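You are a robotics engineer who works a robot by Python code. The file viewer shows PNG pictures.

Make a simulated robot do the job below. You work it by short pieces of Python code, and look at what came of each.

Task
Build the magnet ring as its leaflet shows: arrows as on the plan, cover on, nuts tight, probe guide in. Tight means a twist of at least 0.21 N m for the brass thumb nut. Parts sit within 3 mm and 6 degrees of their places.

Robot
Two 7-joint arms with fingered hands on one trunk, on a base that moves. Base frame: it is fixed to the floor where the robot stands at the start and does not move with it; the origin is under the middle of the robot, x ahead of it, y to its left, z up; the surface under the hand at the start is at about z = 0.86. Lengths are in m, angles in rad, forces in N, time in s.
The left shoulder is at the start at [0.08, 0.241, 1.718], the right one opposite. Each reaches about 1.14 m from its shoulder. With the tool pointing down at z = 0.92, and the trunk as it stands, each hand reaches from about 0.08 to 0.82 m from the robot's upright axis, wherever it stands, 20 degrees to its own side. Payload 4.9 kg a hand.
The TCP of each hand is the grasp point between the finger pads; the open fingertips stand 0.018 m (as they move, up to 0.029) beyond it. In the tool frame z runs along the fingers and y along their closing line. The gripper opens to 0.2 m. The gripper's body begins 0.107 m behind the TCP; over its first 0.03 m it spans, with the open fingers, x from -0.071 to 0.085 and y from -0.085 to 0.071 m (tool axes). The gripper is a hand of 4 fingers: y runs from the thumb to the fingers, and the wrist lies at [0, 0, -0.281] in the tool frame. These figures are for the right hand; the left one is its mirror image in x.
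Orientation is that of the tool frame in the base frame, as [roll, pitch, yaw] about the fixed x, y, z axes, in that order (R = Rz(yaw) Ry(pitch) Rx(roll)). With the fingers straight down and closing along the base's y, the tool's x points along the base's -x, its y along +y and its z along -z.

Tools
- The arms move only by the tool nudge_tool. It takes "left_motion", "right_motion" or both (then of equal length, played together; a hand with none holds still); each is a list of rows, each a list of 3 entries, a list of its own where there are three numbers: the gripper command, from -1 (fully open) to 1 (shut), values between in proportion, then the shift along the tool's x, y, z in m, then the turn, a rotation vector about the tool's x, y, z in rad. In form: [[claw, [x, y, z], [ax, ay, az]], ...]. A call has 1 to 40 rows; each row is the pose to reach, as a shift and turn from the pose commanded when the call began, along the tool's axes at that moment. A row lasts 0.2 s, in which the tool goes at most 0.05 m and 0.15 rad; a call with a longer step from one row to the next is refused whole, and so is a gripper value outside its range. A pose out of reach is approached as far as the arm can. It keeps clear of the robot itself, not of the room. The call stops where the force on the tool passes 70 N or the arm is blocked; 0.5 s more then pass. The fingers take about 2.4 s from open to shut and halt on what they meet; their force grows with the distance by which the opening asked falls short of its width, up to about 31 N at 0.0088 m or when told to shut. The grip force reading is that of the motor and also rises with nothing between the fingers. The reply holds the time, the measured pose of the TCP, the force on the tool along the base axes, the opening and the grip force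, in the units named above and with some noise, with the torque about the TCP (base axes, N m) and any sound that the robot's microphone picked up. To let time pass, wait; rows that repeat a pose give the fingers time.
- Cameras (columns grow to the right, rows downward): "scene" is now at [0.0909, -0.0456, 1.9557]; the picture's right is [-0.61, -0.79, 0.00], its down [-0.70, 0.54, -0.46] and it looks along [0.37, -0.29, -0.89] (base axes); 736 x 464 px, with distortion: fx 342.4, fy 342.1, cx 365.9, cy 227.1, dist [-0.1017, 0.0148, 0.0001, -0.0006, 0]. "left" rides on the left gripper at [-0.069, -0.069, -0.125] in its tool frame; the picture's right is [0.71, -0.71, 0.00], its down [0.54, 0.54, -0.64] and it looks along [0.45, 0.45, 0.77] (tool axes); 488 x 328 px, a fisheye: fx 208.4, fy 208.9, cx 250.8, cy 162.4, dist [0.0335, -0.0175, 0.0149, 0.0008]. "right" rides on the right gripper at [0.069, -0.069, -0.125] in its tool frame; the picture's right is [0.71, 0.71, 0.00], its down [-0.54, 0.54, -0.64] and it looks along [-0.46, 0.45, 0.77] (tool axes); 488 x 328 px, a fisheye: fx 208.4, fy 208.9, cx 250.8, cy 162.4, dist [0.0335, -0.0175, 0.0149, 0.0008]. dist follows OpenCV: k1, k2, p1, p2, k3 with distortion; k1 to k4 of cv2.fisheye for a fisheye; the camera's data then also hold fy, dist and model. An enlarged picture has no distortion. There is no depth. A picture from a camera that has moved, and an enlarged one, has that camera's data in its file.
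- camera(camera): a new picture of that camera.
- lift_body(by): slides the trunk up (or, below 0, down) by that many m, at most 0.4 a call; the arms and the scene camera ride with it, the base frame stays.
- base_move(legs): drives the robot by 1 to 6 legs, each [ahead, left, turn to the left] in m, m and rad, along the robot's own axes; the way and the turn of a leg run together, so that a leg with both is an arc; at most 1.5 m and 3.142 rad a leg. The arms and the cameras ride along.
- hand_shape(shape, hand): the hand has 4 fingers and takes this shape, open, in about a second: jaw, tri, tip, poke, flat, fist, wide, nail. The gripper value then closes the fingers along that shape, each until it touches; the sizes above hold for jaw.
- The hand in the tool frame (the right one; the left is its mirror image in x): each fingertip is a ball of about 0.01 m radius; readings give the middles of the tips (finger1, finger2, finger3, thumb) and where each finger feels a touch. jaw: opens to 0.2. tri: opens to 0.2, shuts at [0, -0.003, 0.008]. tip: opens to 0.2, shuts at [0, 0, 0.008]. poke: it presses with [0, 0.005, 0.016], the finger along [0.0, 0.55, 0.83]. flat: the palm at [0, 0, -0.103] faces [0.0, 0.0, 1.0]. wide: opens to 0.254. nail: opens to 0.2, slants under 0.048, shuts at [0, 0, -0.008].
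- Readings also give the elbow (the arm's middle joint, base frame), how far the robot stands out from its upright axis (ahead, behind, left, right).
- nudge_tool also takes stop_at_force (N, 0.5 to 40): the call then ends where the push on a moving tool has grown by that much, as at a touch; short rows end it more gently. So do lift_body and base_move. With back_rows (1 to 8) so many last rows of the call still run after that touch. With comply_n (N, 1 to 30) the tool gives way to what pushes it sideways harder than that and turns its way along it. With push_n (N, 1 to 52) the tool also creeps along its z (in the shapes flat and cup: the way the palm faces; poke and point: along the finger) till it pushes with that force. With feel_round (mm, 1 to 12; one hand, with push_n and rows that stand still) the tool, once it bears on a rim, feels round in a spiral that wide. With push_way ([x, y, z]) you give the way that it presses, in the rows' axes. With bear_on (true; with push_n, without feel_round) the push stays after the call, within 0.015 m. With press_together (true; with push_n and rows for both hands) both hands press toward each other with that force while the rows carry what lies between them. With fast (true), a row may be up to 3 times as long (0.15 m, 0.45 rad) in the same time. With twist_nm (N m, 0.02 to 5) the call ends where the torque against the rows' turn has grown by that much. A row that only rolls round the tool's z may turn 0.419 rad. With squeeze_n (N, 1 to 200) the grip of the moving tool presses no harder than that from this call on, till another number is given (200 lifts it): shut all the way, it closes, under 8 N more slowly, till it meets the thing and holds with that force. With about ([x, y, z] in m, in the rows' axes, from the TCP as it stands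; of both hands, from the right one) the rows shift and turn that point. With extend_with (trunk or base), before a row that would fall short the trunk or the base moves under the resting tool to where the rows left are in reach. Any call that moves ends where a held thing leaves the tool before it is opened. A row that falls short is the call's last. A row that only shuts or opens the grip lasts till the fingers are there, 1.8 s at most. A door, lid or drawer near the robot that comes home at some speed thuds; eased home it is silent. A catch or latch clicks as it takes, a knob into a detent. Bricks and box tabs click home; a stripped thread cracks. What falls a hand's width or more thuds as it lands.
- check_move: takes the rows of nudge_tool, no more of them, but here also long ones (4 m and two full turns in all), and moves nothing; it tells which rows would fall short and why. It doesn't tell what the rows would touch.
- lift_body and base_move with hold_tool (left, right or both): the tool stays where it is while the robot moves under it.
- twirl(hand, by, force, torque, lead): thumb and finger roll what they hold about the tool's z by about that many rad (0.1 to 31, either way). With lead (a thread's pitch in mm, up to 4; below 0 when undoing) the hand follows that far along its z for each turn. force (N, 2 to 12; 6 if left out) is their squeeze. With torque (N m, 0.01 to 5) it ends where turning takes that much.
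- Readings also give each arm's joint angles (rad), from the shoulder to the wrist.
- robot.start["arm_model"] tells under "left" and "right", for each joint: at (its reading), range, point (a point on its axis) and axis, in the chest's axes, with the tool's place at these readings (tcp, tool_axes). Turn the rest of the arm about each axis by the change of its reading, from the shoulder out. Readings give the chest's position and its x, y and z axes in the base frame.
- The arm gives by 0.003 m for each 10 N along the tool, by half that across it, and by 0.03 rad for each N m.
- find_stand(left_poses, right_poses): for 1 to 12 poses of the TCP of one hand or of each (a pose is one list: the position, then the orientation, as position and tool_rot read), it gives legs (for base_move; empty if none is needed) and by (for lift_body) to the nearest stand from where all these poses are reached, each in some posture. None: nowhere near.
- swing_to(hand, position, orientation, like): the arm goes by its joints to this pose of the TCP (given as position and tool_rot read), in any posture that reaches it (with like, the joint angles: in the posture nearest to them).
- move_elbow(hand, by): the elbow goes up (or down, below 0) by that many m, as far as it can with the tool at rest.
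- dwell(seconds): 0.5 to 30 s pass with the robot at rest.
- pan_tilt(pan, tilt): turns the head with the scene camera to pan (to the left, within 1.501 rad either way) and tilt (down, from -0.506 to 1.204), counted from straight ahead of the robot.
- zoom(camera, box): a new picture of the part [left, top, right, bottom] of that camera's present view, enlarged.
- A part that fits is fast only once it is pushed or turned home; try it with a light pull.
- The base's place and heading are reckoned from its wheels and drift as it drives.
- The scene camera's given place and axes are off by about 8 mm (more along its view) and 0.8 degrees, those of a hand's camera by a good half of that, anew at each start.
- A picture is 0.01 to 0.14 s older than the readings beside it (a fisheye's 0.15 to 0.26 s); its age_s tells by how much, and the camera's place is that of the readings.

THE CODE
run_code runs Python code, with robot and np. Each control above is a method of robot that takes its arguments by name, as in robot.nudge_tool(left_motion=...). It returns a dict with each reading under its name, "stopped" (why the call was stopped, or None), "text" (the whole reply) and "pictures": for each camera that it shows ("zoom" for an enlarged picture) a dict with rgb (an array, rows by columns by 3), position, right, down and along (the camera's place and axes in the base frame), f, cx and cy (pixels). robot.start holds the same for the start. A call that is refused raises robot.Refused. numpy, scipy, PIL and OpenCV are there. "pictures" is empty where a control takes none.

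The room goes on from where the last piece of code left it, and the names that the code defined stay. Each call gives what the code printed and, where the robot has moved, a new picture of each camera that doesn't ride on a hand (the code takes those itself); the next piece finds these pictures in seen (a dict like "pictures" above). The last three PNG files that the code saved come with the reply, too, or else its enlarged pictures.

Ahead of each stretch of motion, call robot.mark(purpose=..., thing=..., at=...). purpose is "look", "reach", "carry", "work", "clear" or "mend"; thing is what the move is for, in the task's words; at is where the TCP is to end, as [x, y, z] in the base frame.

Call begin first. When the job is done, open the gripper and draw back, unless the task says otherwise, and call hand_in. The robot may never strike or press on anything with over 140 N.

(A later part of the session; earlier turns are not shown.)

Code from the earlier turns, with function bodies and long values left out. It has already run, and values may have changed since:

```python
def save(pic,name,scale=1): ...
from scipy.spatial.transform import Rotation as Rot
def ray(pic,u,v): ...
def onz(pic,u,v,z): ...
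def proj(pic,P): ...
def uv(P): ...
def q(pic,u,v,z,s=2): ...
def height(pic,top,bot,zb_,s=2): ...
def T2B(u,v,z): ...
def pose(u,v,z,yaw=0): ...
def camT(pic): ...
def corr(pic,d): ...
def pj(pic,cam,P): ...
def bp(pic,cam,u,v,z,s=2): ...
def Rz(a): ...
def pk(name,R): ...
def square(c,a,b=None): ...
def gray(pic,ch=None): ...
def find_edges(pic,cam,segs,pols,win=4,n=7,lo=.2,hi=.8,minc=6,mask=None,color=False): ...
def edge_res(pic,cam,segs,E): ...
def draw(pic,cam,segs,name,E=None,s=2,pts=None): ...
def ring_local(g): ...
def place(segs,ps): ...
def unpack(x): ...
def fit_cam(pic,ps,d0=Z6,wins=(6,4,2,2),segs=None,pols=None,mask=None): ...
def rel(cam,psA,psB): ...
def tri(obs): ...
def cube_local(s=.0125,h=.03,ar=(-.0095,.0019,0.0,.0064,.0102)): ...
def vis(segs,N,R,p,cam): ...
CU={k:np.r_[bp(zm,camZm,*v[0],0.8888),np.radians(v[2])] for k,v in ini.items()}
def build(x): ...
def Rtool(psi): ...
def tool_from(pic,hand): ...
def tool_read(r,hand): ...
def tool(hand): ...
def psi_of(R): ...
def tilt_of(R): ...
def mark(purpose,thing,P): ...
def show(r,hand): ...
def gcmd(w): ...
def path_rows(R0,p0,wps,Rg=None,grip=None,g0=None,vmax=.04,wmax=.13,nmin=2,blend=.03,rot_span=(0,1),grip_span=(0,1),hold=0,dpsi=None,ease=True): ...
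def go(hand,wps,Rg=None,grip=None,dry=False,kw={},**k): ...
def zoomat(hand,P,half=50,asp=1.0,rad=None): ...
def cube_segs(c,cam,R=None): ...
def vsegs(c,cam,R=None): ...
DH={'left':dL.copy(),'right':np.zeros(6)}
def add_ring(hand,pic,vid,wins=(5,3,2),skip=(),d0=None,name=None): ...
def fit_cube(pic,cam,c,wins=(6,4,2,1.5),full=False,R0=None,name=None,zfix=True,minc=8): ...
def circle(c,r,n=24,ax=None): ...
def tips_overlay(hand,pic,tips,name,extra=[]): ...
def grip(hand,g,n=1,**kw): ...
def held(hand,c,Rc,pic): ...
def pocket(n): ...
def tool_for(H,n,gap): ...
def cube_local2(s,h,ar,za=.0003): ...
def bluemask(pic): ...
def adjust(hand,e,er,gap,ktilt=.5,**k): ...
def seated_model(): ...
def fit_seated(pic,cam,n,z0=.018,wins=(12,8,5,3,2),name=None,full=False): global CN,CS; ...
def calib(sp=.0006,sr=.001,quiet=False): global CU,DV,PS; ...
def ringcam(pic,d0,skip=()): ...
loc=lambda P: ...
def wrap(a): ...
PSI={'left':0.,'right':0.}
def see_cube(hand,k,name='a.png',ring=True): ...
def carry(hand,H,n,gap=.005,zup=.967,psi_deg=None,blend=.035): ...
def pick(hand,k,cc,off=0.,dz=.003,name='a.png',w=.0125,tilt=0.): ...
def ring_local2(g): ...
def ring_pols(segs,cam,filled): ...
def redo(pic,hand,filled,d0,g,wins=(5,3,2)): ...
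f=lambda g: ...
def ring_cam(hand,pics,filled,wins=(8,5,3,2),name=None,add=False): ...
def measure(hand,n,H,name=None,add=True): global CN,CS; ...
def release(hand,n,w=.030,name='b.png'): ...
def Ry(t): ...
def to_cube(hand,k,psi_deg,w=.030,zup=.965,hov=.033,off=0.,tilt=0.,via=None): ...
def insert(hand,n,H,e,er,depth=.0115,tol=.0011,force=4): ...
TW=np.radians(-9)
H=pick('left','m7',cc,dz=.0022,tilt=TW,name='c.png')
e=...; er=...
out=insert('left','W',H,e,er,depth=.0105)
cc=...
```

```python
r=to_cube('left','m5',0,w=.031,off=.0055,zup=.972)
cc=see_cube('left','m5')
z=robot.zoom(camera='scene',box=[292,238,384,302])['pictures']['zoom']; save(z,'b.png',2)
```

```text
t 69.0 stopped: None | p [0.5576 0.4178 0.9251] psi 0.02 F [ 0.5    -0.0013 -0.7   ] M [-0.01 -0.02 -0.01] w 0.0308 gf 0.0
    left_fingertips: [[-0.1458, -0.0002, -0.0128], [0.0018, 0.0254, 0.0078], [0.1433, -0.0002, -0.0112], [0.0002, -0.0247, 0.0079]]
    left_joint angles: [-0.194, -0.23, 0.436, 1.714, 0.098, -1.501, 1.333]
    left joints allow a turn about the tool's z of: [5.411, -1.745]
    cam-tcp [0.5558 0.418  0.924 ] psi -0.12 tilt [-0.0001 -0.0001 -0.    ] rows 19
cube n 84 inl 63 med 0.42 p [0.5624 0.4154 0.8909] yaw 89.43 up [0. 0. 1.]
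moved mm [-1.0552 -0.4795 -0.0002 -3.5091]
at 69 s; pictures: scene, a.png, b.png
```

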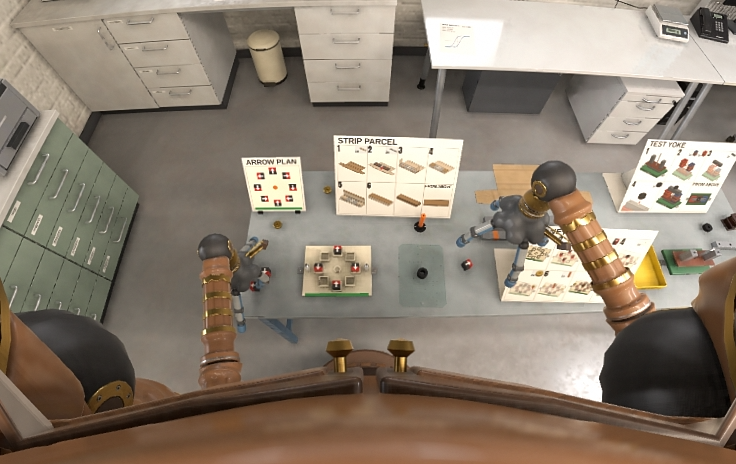

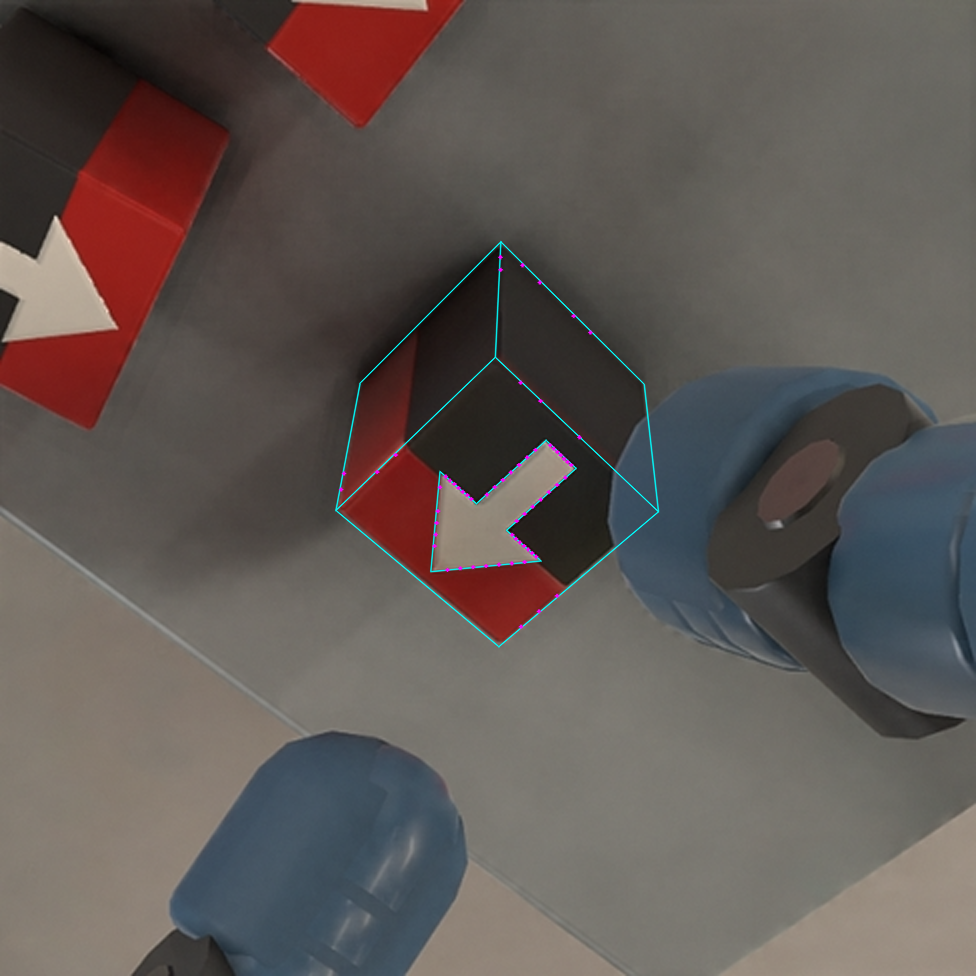

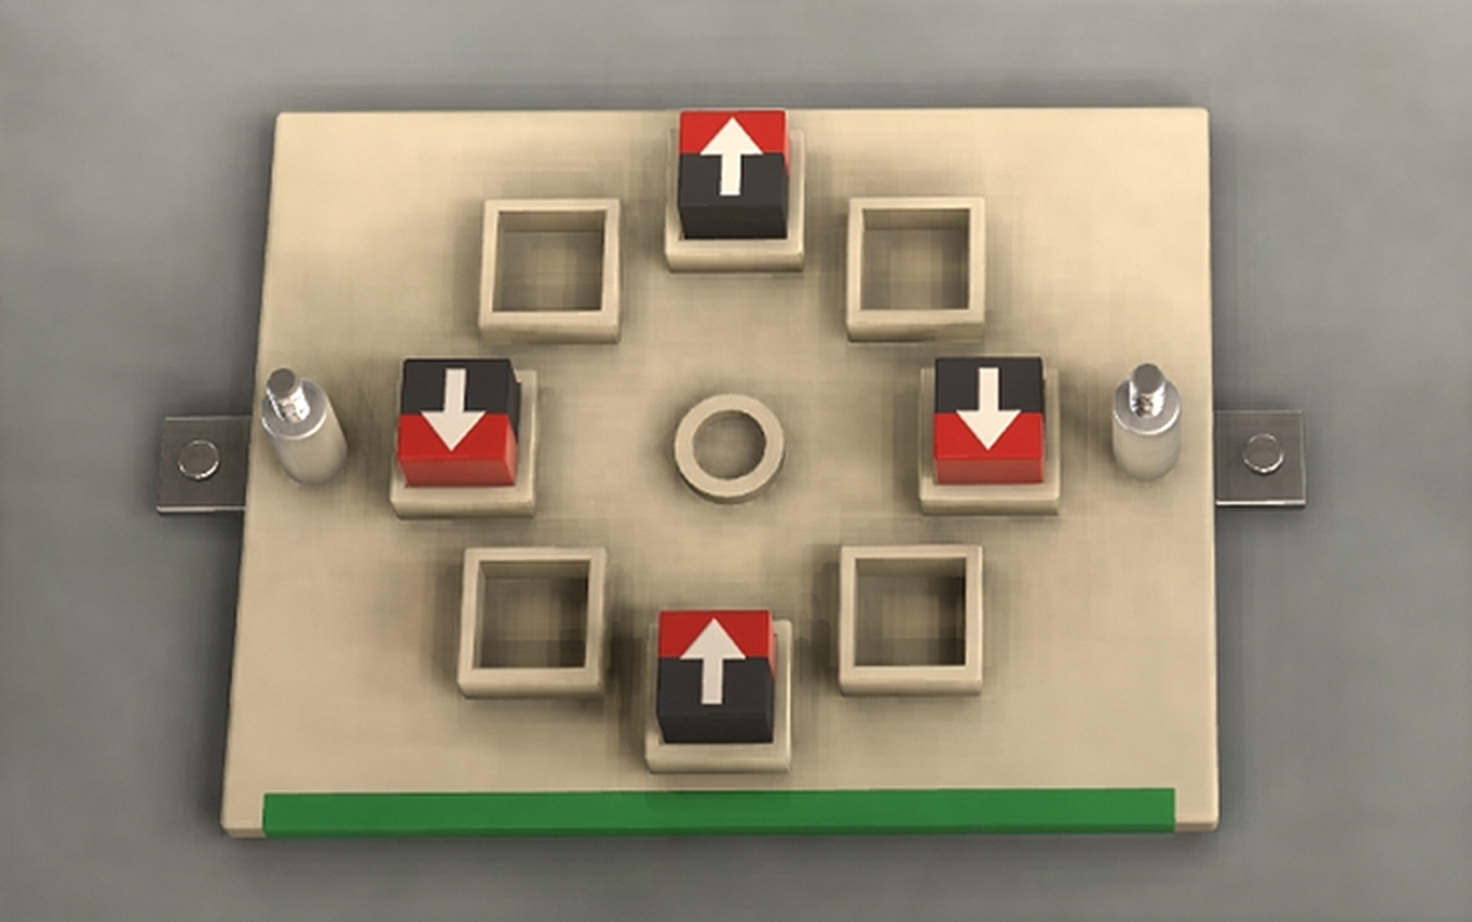

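```python
H=pick('left','m5',cc,dz=.004,off=.005,name='c.png')
if H is not None:
    r=carry('left',H,'NW',gap=.004,psi_deg=0,zup=.97)
    e,er,et=measure('left','NW',H,name='a.png')
```

```text
t 70.6 stopped: None | p [0.5595 0.4161 0.8955] psi -0.78 F [-0.3002 -0.0992 -0.3   ] M [-0.002 -0.014  0.04 ] w 0.0308 gf 0.1
    left_fingertips: [[-0.1458, -0.0002, -0.0128], [0.0018, 0.0254, 0.0078], [0.1433, -0.0002, -0.0112], [0.0002, -0.0247, 0.0079]]
    left_joint angles: [-0.234, -0.218, 0.459, 1.632, 0.096, -1.433, 1.333]
    left joints allow a turn about the tool's z of: [5.411, -1.745]
    cam-tcp [0.5593 0.4151 0.8955] psi -0.68 tilt [ 0.0006 -0.0002  0.    ] rows 4
t 71.9 stopped: None | p [0.5592 0.4161 0.8953] psi -0.78 F [-0.6412 -0.4784 -0.6   ] M [-0.0019  0.036   0.    ] w 0.0228 gf 30.3
    left_fingertips: [[-0.1334, -0.0003, -0.0024], [0.0003, 0.0191, 0.007], [0.1322, -0.0004, -0.0021], [0.0004, -0.0183, 0.0074]]
    left_touch: [-, [0.0, 0.0137, 0.0074], -, [-0.0005, -0.0119, 0.0071]]
    left_joint angles: [-0.232, -0.218, 0.457, 1.632, 0.098, -1.433, 1.333]
    left joints allow a turn about the tool's z of: [5.411, -1.745]
cube n 73 inl 48 med 0.42 p [0.5636 0.4154 0.8922] yaw 89.79 up [0. 0. 1.]
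in hand mm [-4.7372  0.4138  3.2792]
t 75.3 stopped: None | p [0.6654 0.1858 0.9222] psi -0.78 F [-0.2417 -0.6794 -1.1   ] M [ 0.028  -0.0041 -0.01  ] w 0.0228 gf 31.0
    left_fingertips: [[-0.1158, -0.0001, 0.0057], [0.0003, 0.0191, 0.007], [0.1158, -0.0005, 0.0057], [0.0004, -0.0183, 0.0074]]
    left_touch: [-, [0.0003, 0.0125, 0.0072], -, [0.0004, -0.0121, 0.0079]]
    left_joint angles: [-0.367, 0.007, 0.143, 1.501, -0.002, -1.506, 1.785]
    left joints allow a turn about the tool's z of: [4.712, -1.222]
    cam-tcp [0.6636 0.1853 0.9228] psi -0.66 tilt [ 0.0033  0.0019 -0.    ] rows 16
ring [(179, 183), (78, 79)] med 0.10 d-d0 [-0.7283  0.0249  0.5692  3.0407  0.2146  1.1726]
cube n 78 inl 69 med 0.21 p [0.669  0.1861 0.9188] yaw 89.87 up [ 0.0329 -0.0007  0.9995]
slip mm [ 0.1694 -0.0925  0.0091] | bottom-pocket mm [-0.6391 -0.0583  4.0754] rot deg [ 0.0357  1.8847 -0.1645]
at 75 s; pictures: scene, c.png, b.png, a.png
```

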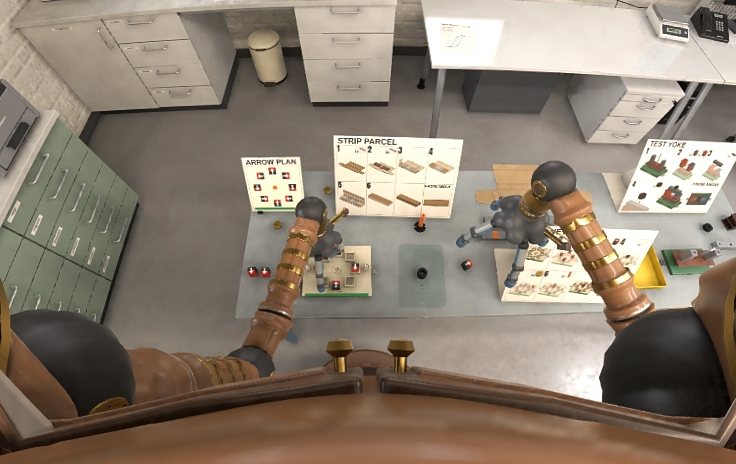

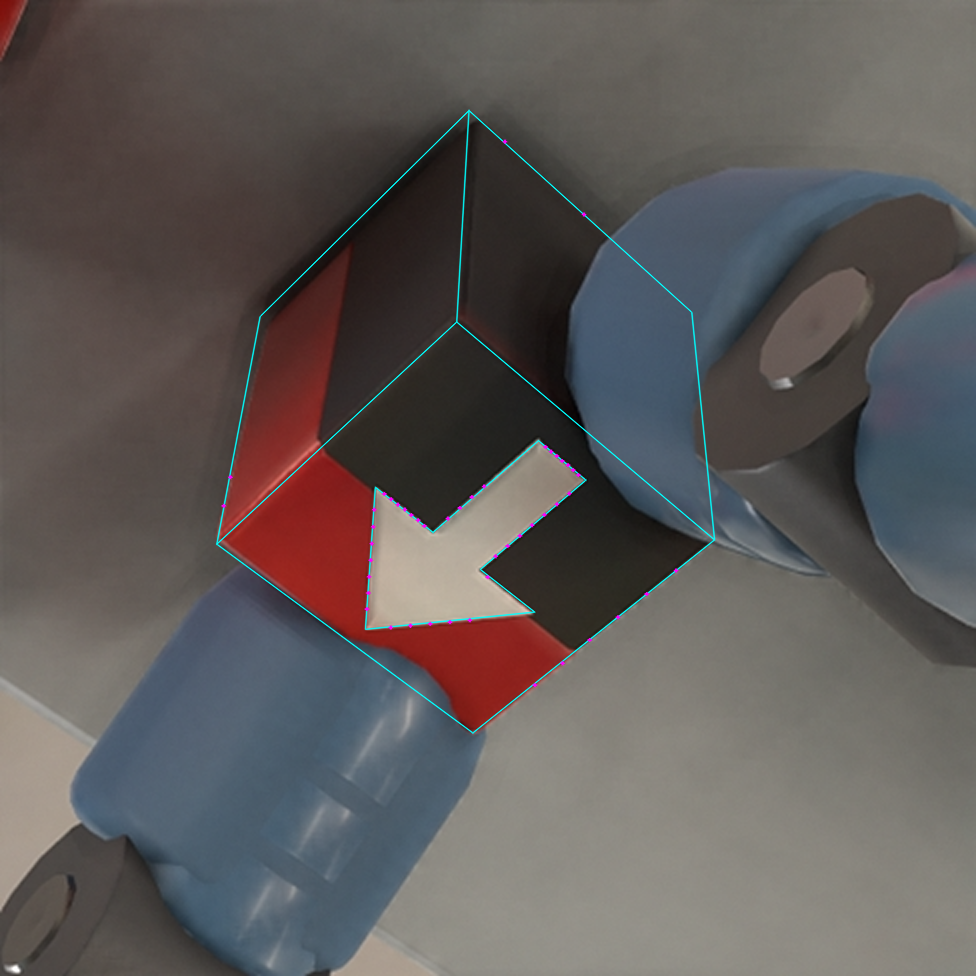

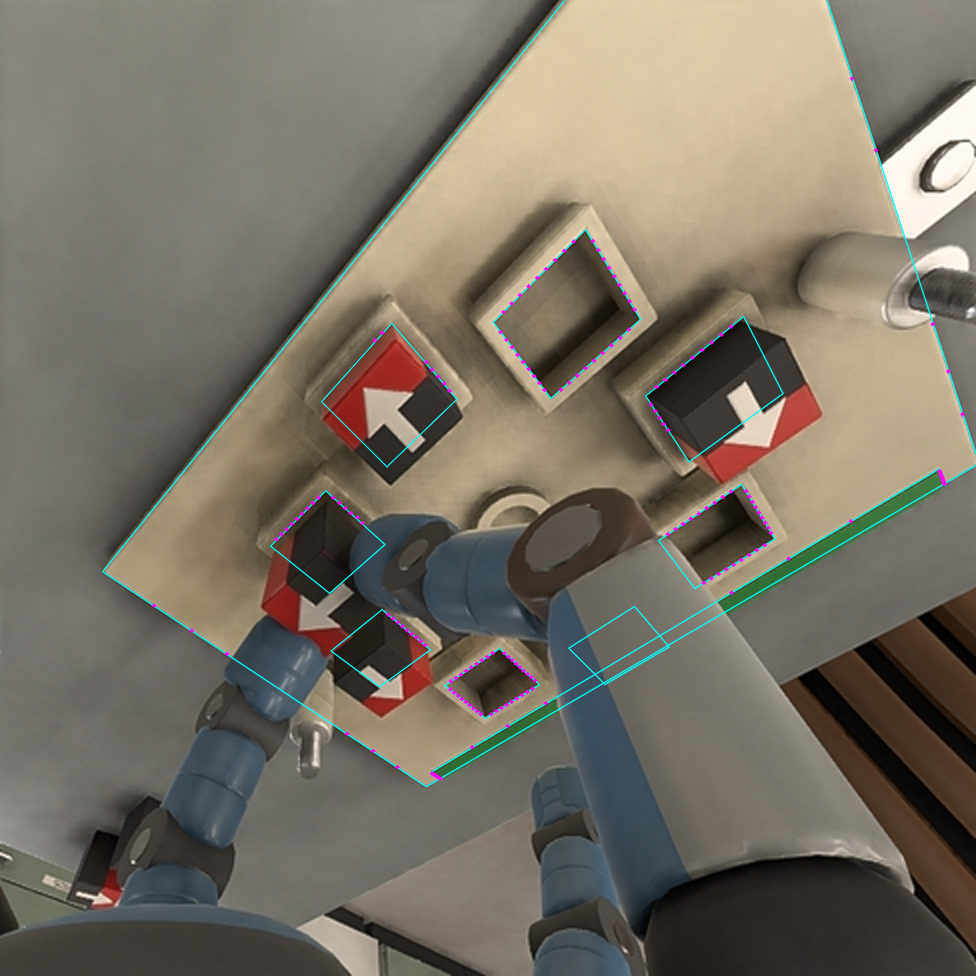

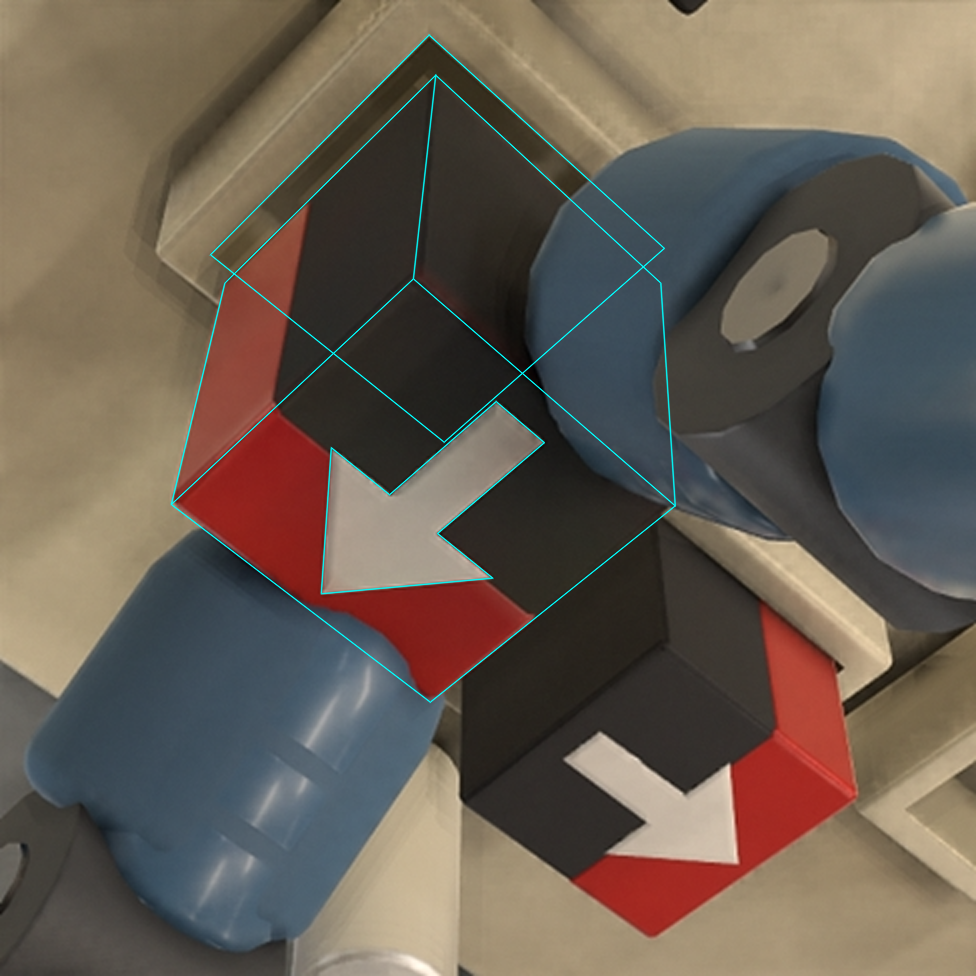

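```python
out=insert('left','NW',H,e,er,depth=.0095,force=3.5)
if out[0][2]<-.004: cc=release('left','NW',w=.029)
```

```text
t 76.8 stopped: None | p [0.6641 0.1875 0.9086] psi -0.21 F [ 0.4618  0.7188 -0.5   ] M [-0.022  -0.0039  0.    ] w 0.0229 gf 30.8
    left_fingertips: [[-0.1158, -0.0001, 0.0057], [0.0003, 0.0191, 0.007], [0.1158, -0.0005, 0.0057], [0.0004, -0.0183, 0.0074]]
    left_touch: [-, [0.0, 0.0136, 0.0073], -, [0.0003, -0.0115, 0.0066]]
    left_joint angles: [-0.365, 0.012, 0.143, 1.463, -0.003, -1.473, 1.792]
    left joints allow a turn about the tool's z of: [4.712, -1.222]
    cam-tcp [0.6633 0.1858 0.9091] psi -0.22 tilt [ 0.0015  0.0007 -0.    ] rows 5
ring [(174, 177), (91, 91)] med 0.10 d-d0 [-0.8146  0.4681 -0.6481  0.8385  0.0725 -0.3099]
cube n 73 inl 64 med 0.14 p [0.6684 0.1872 0.9053] yaw 89.69 up [ 0.0203 -0.0208  0.9996]
slip mm [-0.3898  0.582  -1.2364] | bottom-pocket mm [-0.8838  1.7313 -9.4481] rot deg [ 1.1905  1.1642 -0.3352]
t 77.7 stopped: None | p [0.6641 0.1875 0.909 ] psi -0.21 F [-0.4033 -1.299   0.6   ] M [-0.0041 -0.028   0.02  ] w 0.0287 gf 0.0
    left_fingertips: [[-0.1158, -0.0001, 0.0057], [0.0007, 0.0222, 0.0068], [0.1158, -0.0005, 0.0057], [0.0002, -0.0207, 0.0067]]
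    left_joint angles: [-0.365, 0.012, 0.143, 1.464, -0.003, -1.475, 1.792]
    left joints allow a turn about the tool's z of: [4.712, -1.222]
ring [(166, 169), (87, 87)] med 0.11 d-d0 [-0.9236 -0.0019  0.0339  1.0587 -0.1297 -0.2193]
cube n 76 inl 65 med 0.25 p [0.6687 0.1869 0.9003] yaw 89.93 up [-0. -0.  1.]
  seated NW top-pocket mm [ 0.1303  0.7834 17.5604] yaw err -0.11
at 78 s; pictures: scene, a.png, b.png
```

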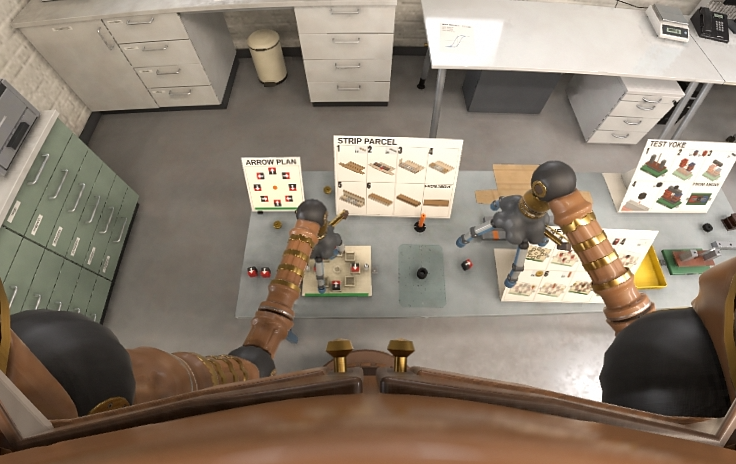

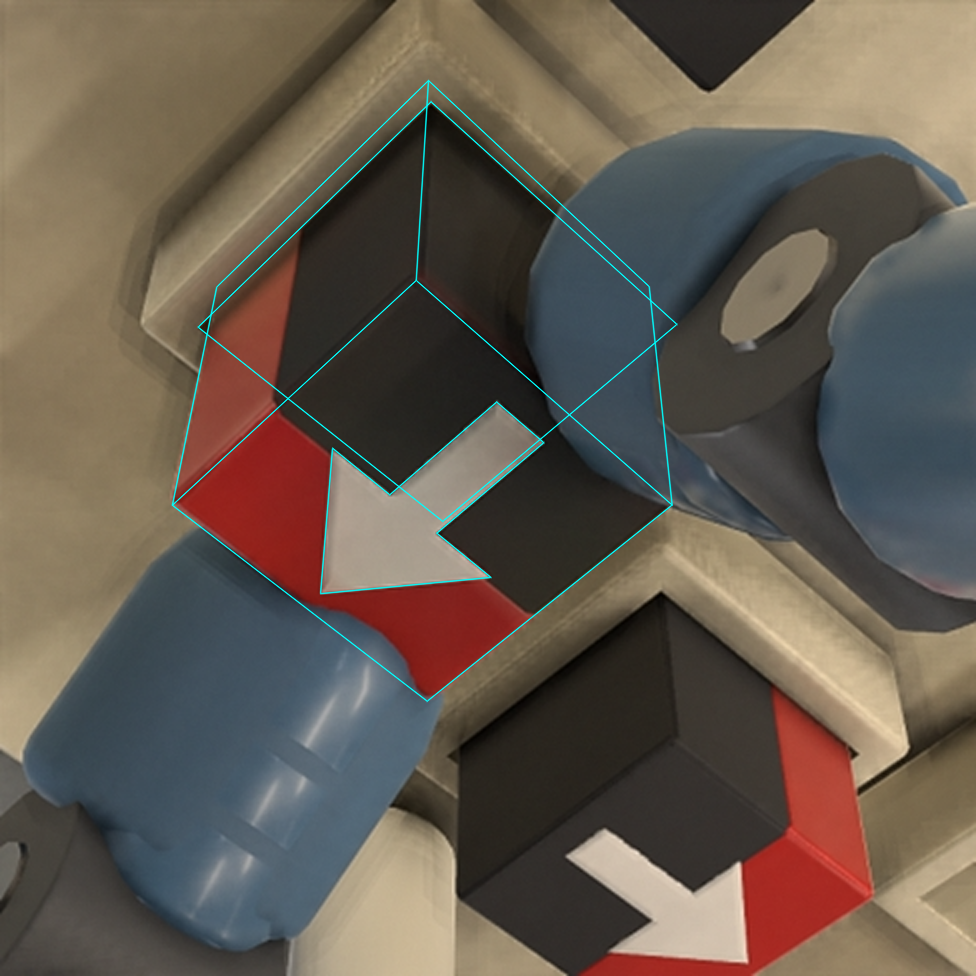

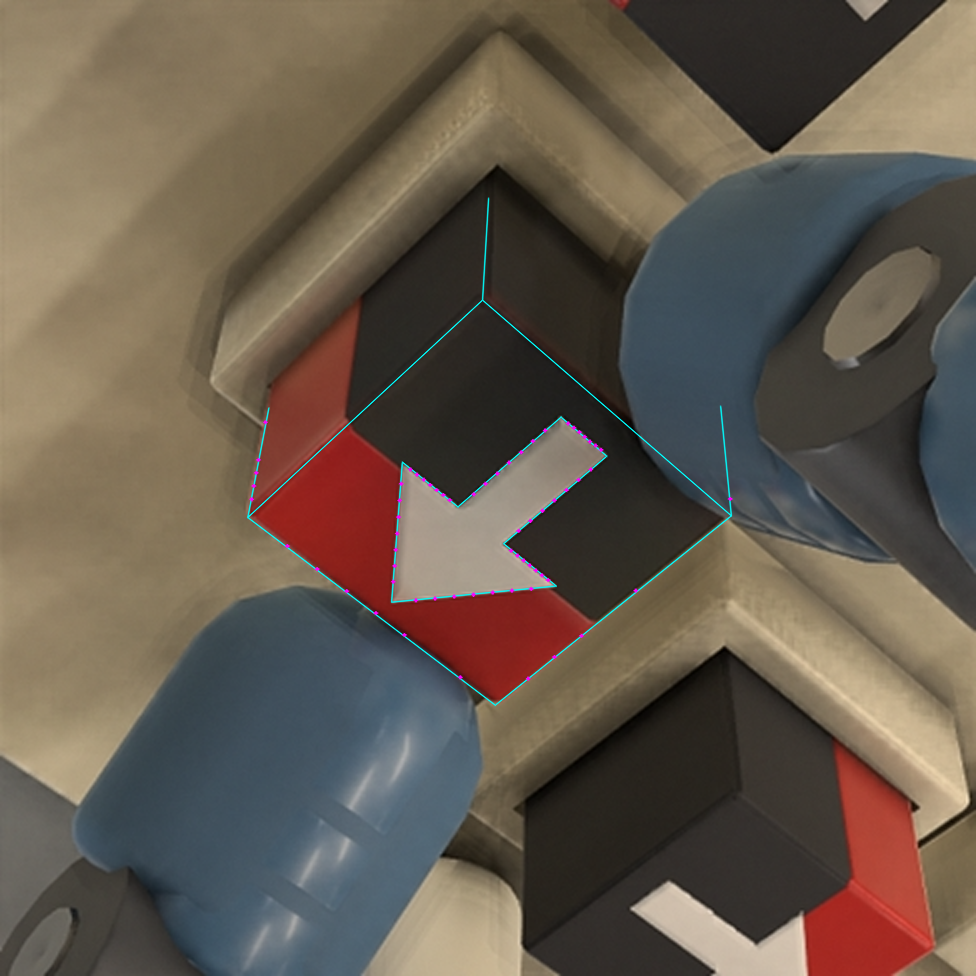

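```python
r=to_cube('left','m1',-77,w=.033,off=-.005,zup=.972)
cc=see_cube('left','m1')
```

```text
t 81.0 stopped: None | p [0.6192 0.4257 0.9227] psi -76.75 F [ 0.598  -0.8015  0.1   ] M [-0.0401 -0.0299 -0.02  ] w 0.0338 gf 0.1
    left_fingertips: [[-0.1455, -0.0005, -0.0129], [0.0005, 0.0255, 0.0077], [0.1439, -0.0005, -0.0113], [0.0, -0.0267, 0.0075]]
    left_joint angles: [-0.164, -0.082, 0.459, 1.587, 0.037, -1.51, -0.061]
    left joints allow a turn about the tool's z of: [2.967, -2.967]
    cam-tcp [0.6167 0.4251 0.9216] psi -76.83 tilt [ 0.0012 -0.0007 -0.    ] rows 16
cube n 71 inl 44 med 0.58 p [0.6128 0.4292 0.8909] yaw -167.45 up [ 0. -0.  1.]
moved mm [ -2.401   -1.2021  -0.0001 -10.678 ]
at 81 s; pictures: scene, a.png
```

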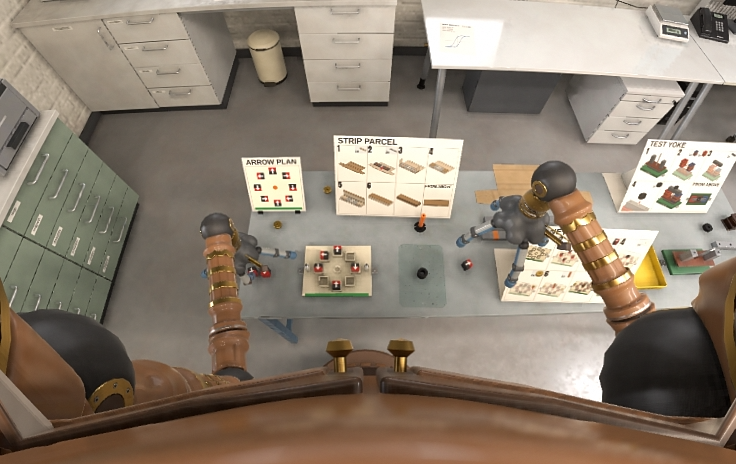

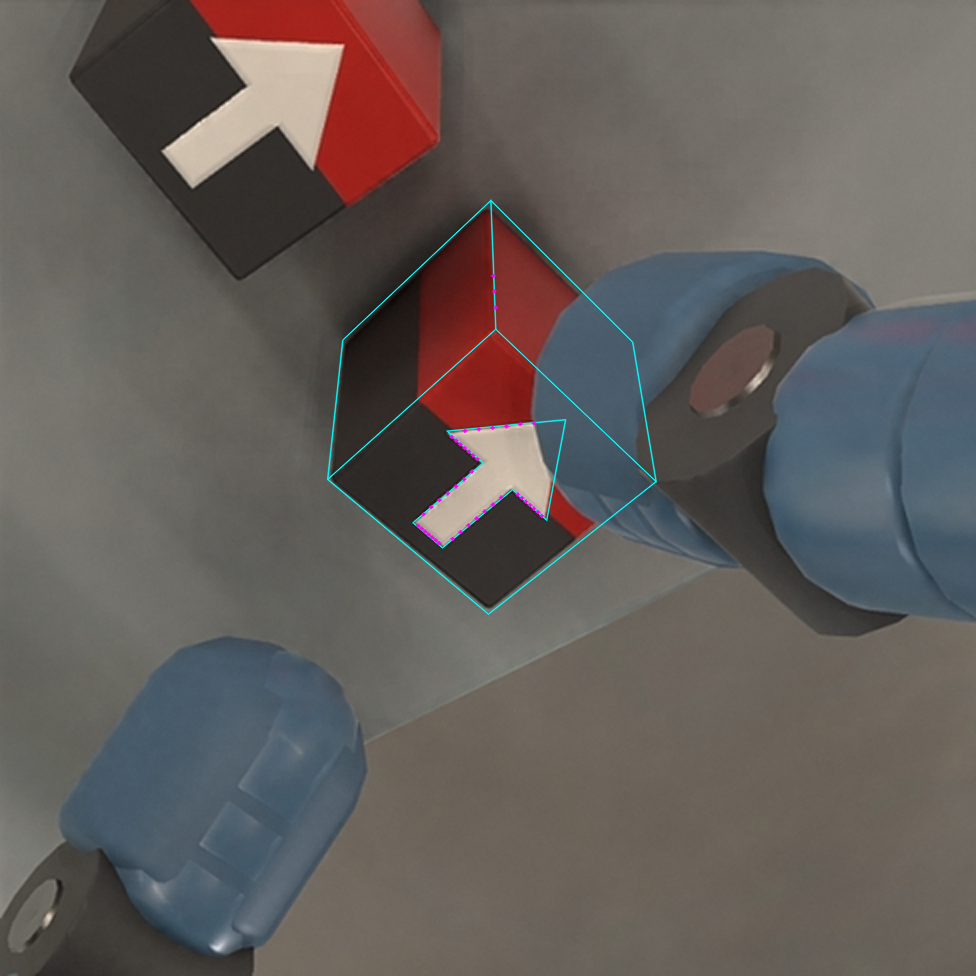

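```python
def see_cube(hand,k,name='a.png'):
    c=CU[k]; z=zoomat(hand,c[:3]-[0,0,.005],rad=.05); cam=corr(z,DH[hand])
    cc,_=fit_cube(z,cam,c,wins=(16,10),minc=6)
    cc,_=fit_cube(z,cam,cc,wins=(6,4,3,2),name=name,minc=6,zfix=False); print('moved mm',(cc-c)*1e3)
    cc[2]=.5*(cc[2]+c[2]); return cc
cc=see_cube('left','m1')
```

```text
cube n 87 inl 44 med 0.77 p [0.6128 0.4292 0.8909] yaw -167.42 up [ 0. -0.  1.]
cube n 78 inl 72 med 0.15 p [0.6141 0.4312 0.8869] yaw -166.89 up [-0.  0.  1.]
moved mm [-1.1085  0.8016 -3.9933 -0.7578]
at 81 s; pictures: a.png
```

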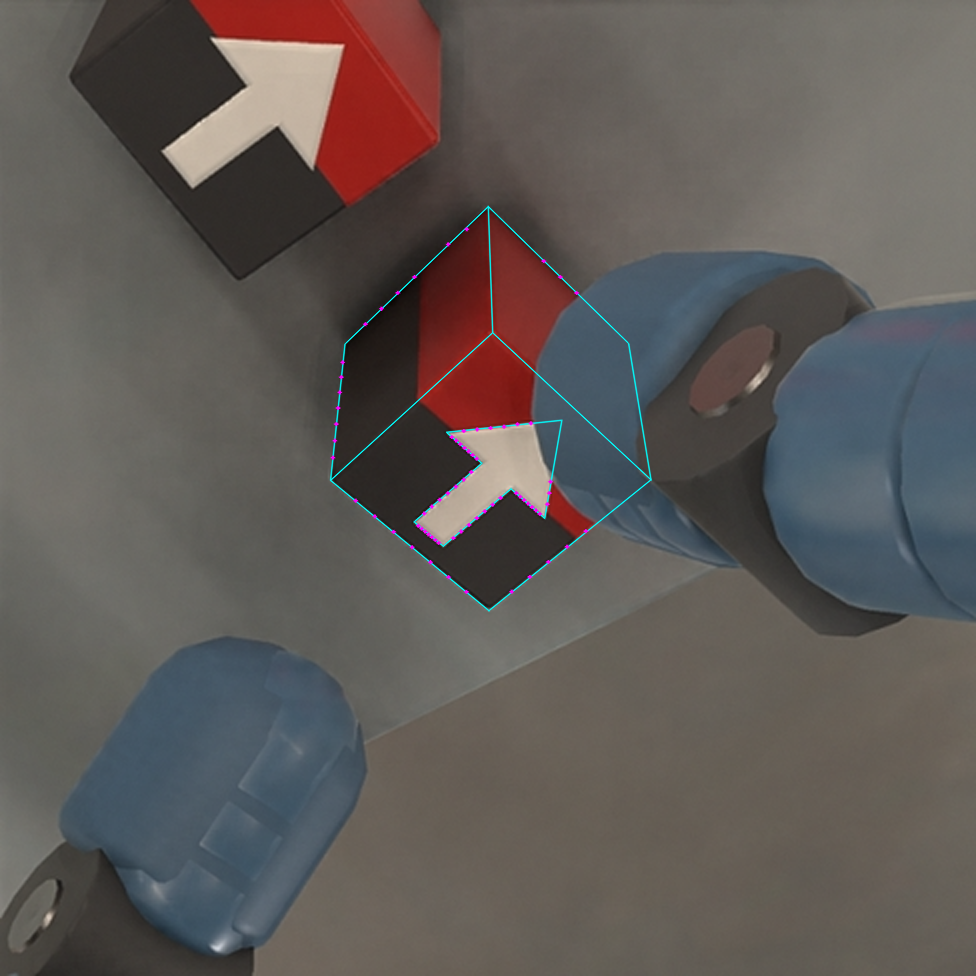

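```python
H=pick('left','m1',cc,dz=.003,off=-.0045,name='c.png')
if H is not None:
    r=carry('left',H,'SW',gap=.004,psi_deg=0,zup=.97)
    e,er,et=measure('left','SW',H,name='a.png')
```

```text
t 82.7 stopped: None | p [0.6184 0.4274 0.8927] psi -76.70 F [-0.6997  0.1018 -0.4   ] M [ 0.016  0.012 -0.01 ] w 0.0338 gf 0.1
    left_fingertips: [[-0.1455, -0.0005, -0.0129], [0.0005, 0.0255, 0.0077], [0.1439, -0.0005, -0.0113], [0.0, -0.0267, 0.0075]]
    left_joint angles: [-0.159, -0.07, 0.461, 1.503, 0.033, -1.436, -0.07]
    left joints allow a turn about the tool's z of: [2.967, -2.967]
    cam-tcp [0.6154 0.4265 0.8939] psi -76.67 tilt [ 0.0016 -0.0025 -0.    ] rows 4
t 84.0 stopped: None | p [0.618  0.4273 0.8923] psi -76.70 F [-0.6017 -0.6985  0.7   ] M [ 0.012 -0.016  0.01 ] w 0.0238 gf 31.0
    left_fingertips: [[-0.1298, -0.0006, -0.001], [0.0003, 0.0193, 0.007], [0.1307, 0.0004, -0.0005], [-0.0002, -0.0191, 0.0072]]
    left_touch: [-, [0.0004, 0.0127, 0.0066], -, [-0.0004, -0.0121, 0.0072]]
    left_joint angles: [-0.159, -0.07, 0.461, 1.503, 0.033, -1.435, -0.07]
    left joints allow a turn about the tool's z of: [2.967, -2.967]
cube n 74 inl 53 med 0.18 p [0.6144 0.4301 0.8918] yaw -166.51 up [-0.  0.  1.]
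in hand mm [3.8157 0.2378 1.7037]
t 88.0 stopped: None | p [0.5842 0.1864 0.9206] psi -0.49 F [ 0.36    0.0191 -0.2   ] M [ 0.008  0.006 -0.01 ] w 0.0238 gf 30.5
    left_fingertips: [[-0.1164, 0.0, 0.0069], [0.0003, 0.0193, 0.007], [0.121, -0.0005, 0.0046], [-0.0002, -0.0191, 0.0072]]
    left_touch: [-, [0.0002, 0.0139, 0.0072], -, [0.0001, -0.0123, 0.0067]]
    left_joint angles: [-0.3, -0.162, 0.028, 1.669, 0.005, -1.506, 1.836]
    left joints allow a turn about the tool's z of: [4.887, -1.222]
    cam-tcp [0.5851 0.1882 0.9205] psi -0.59 tilt [ 0.0012  0.0026 -0.    ] rows 19
ring [(170, 177), (61, 64)] med 0.09 d-d0 [ 0.9593 -0.1198 -0.448   2.4873  0.3829  0.4765]
cube n 82 inl 71 med 0.14 p [0.5808 0.1876 0.9183] yaw -91.07 up [-0.0253  0.0073  0.9997]
slip mm [-0.2651  0.3747 -0.4526] | bottom-pocket mm [0.6517 1.266  3.6301] rot deg [-0.4031 -1.4535 -1.0972]
at 88 s; pictures: scene, c.png, b.png, a.png
```

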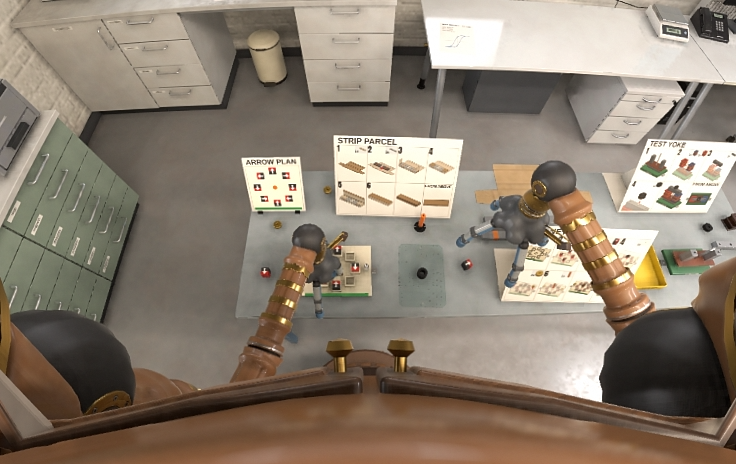

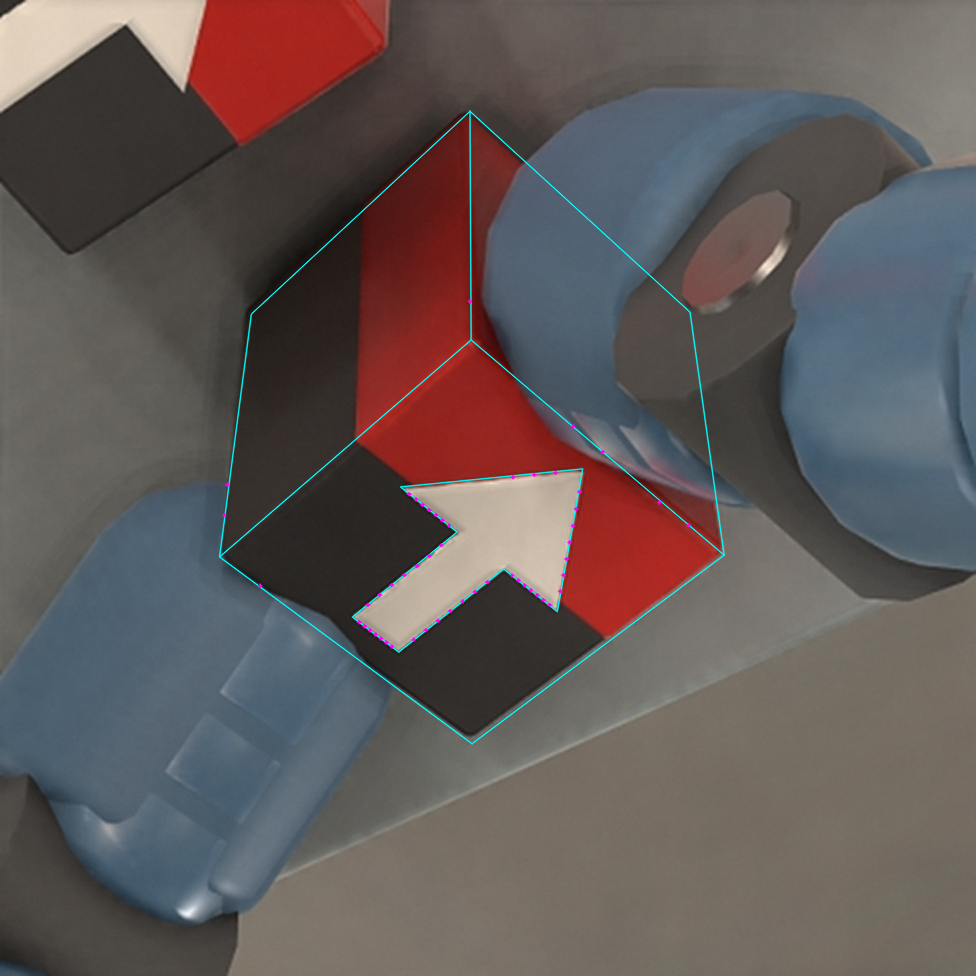

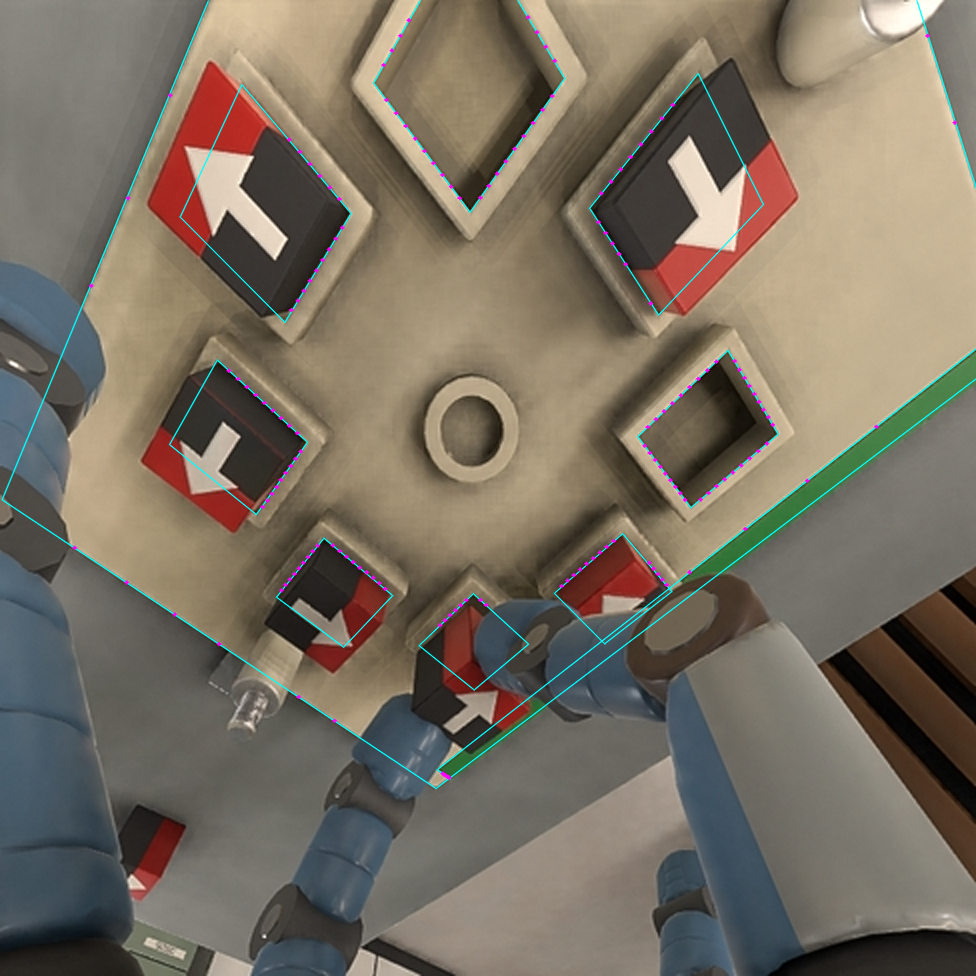

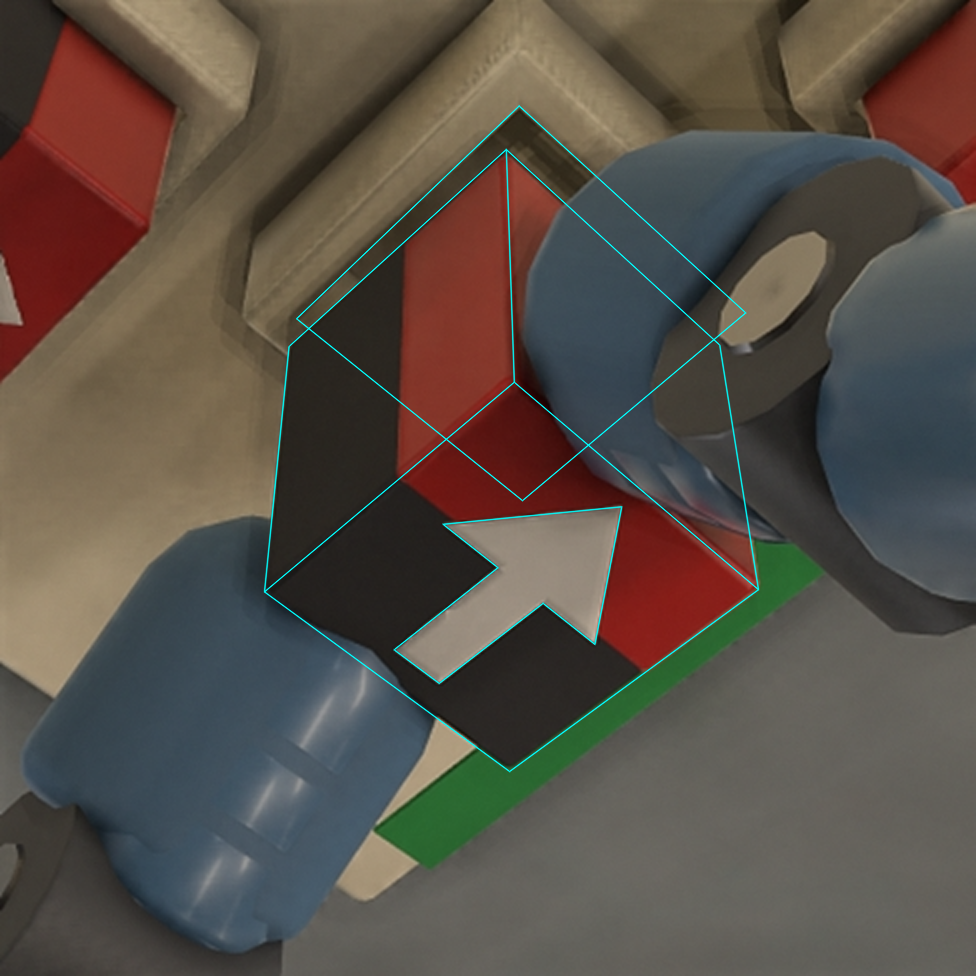

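```python
out=insert('left','SW',H,e,er,depth=.0085,force=3.5,tol=.0014)
if out[0][2]<-.004: cc=release('left','SW',w=.029)
```

```text
t 89.4 stopped: None | p [0.5848 0.1856 0.909 ] psi 0.37 F [-0.4198  0.0611 -2.3   ] M [ 0.02 -0.01 -0.02] w 0.0238 gf 31.1
    left_fingertips: [[-0.1164, 0.0, 0.0069], [0.0003, 0.0193, 0.007], [0.121, -0.0005, 0.0046], [-0.0002, -0.0191, 0.0072]]
    left_touch: [-, [-0.0001, 0.0129, 0.0066], -, [0.0001, -0.0122, 0.0069]]
    left_joint angles: [-0.297, -0.159, 0.023, 1.637, 0.003, -1.48, 1.855]
    left joints allow a turn about the tool's z of: [4.887, -1.222]
    cam-tcp [0.5847 0.1852 0.909 ] psi 0.40 tilt [-0.0003  0.0039  0.    ] rows 5
ring [(164, 168), (63, 67)] med 0.11 d-d0 [-0.0989  1.5987  0.3495  1.6745 -0.5126 -0.1597]
cube n 79 inl 70 med 0.12 p [0.5797 0.1869 0.9073] yaw -90.13 up [-0.0261  0.0035  0.9997]
slip mm [-0.3751  0.4549 -0.5806] | bottom-pocket mm [-0.3762  0.6844 -7.4274] rot deg [-0.1969 -1.4955 -0.1664]
t 90.5 stopped: None | p [0.5848 0.1856 0.9093] psi 0.37 F [-0.5635 -1.4186 -0.6   ] M [ 0.0099 -0.03    0.    ] w 0.0285 gf 0.1
    left_fingertips: [[-0.1164, 0.0, 0.0069], [0.0001, 0.0224, 0.007], [0.121, -0.0005, 0.0046], [-0.0001, -0.0204, 0.007]]
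    left_joint angles: [-0.297, -0.159, 0.023, 1.639, 0.003, -1.48, 1.855]
    left joints allow a turn about the tool's z of: [4.887, -1.222]
ring [(162, 167), (61, 65)] med 0.11 d-d0 [-0.1052  1.2082  0.8839  1.8018 -0.521  -0.1801]
cube n 75 inl 69 med 0.16 p [0.5802 0.1867 0.9006] yaw -90.02 up [-0. -0.  1.]
  seated SW top-pocket mm [-0.6908  0.6268 17.8823] yaw err -0.06
at 90 s; pictures: scene, a.png, b.png
```

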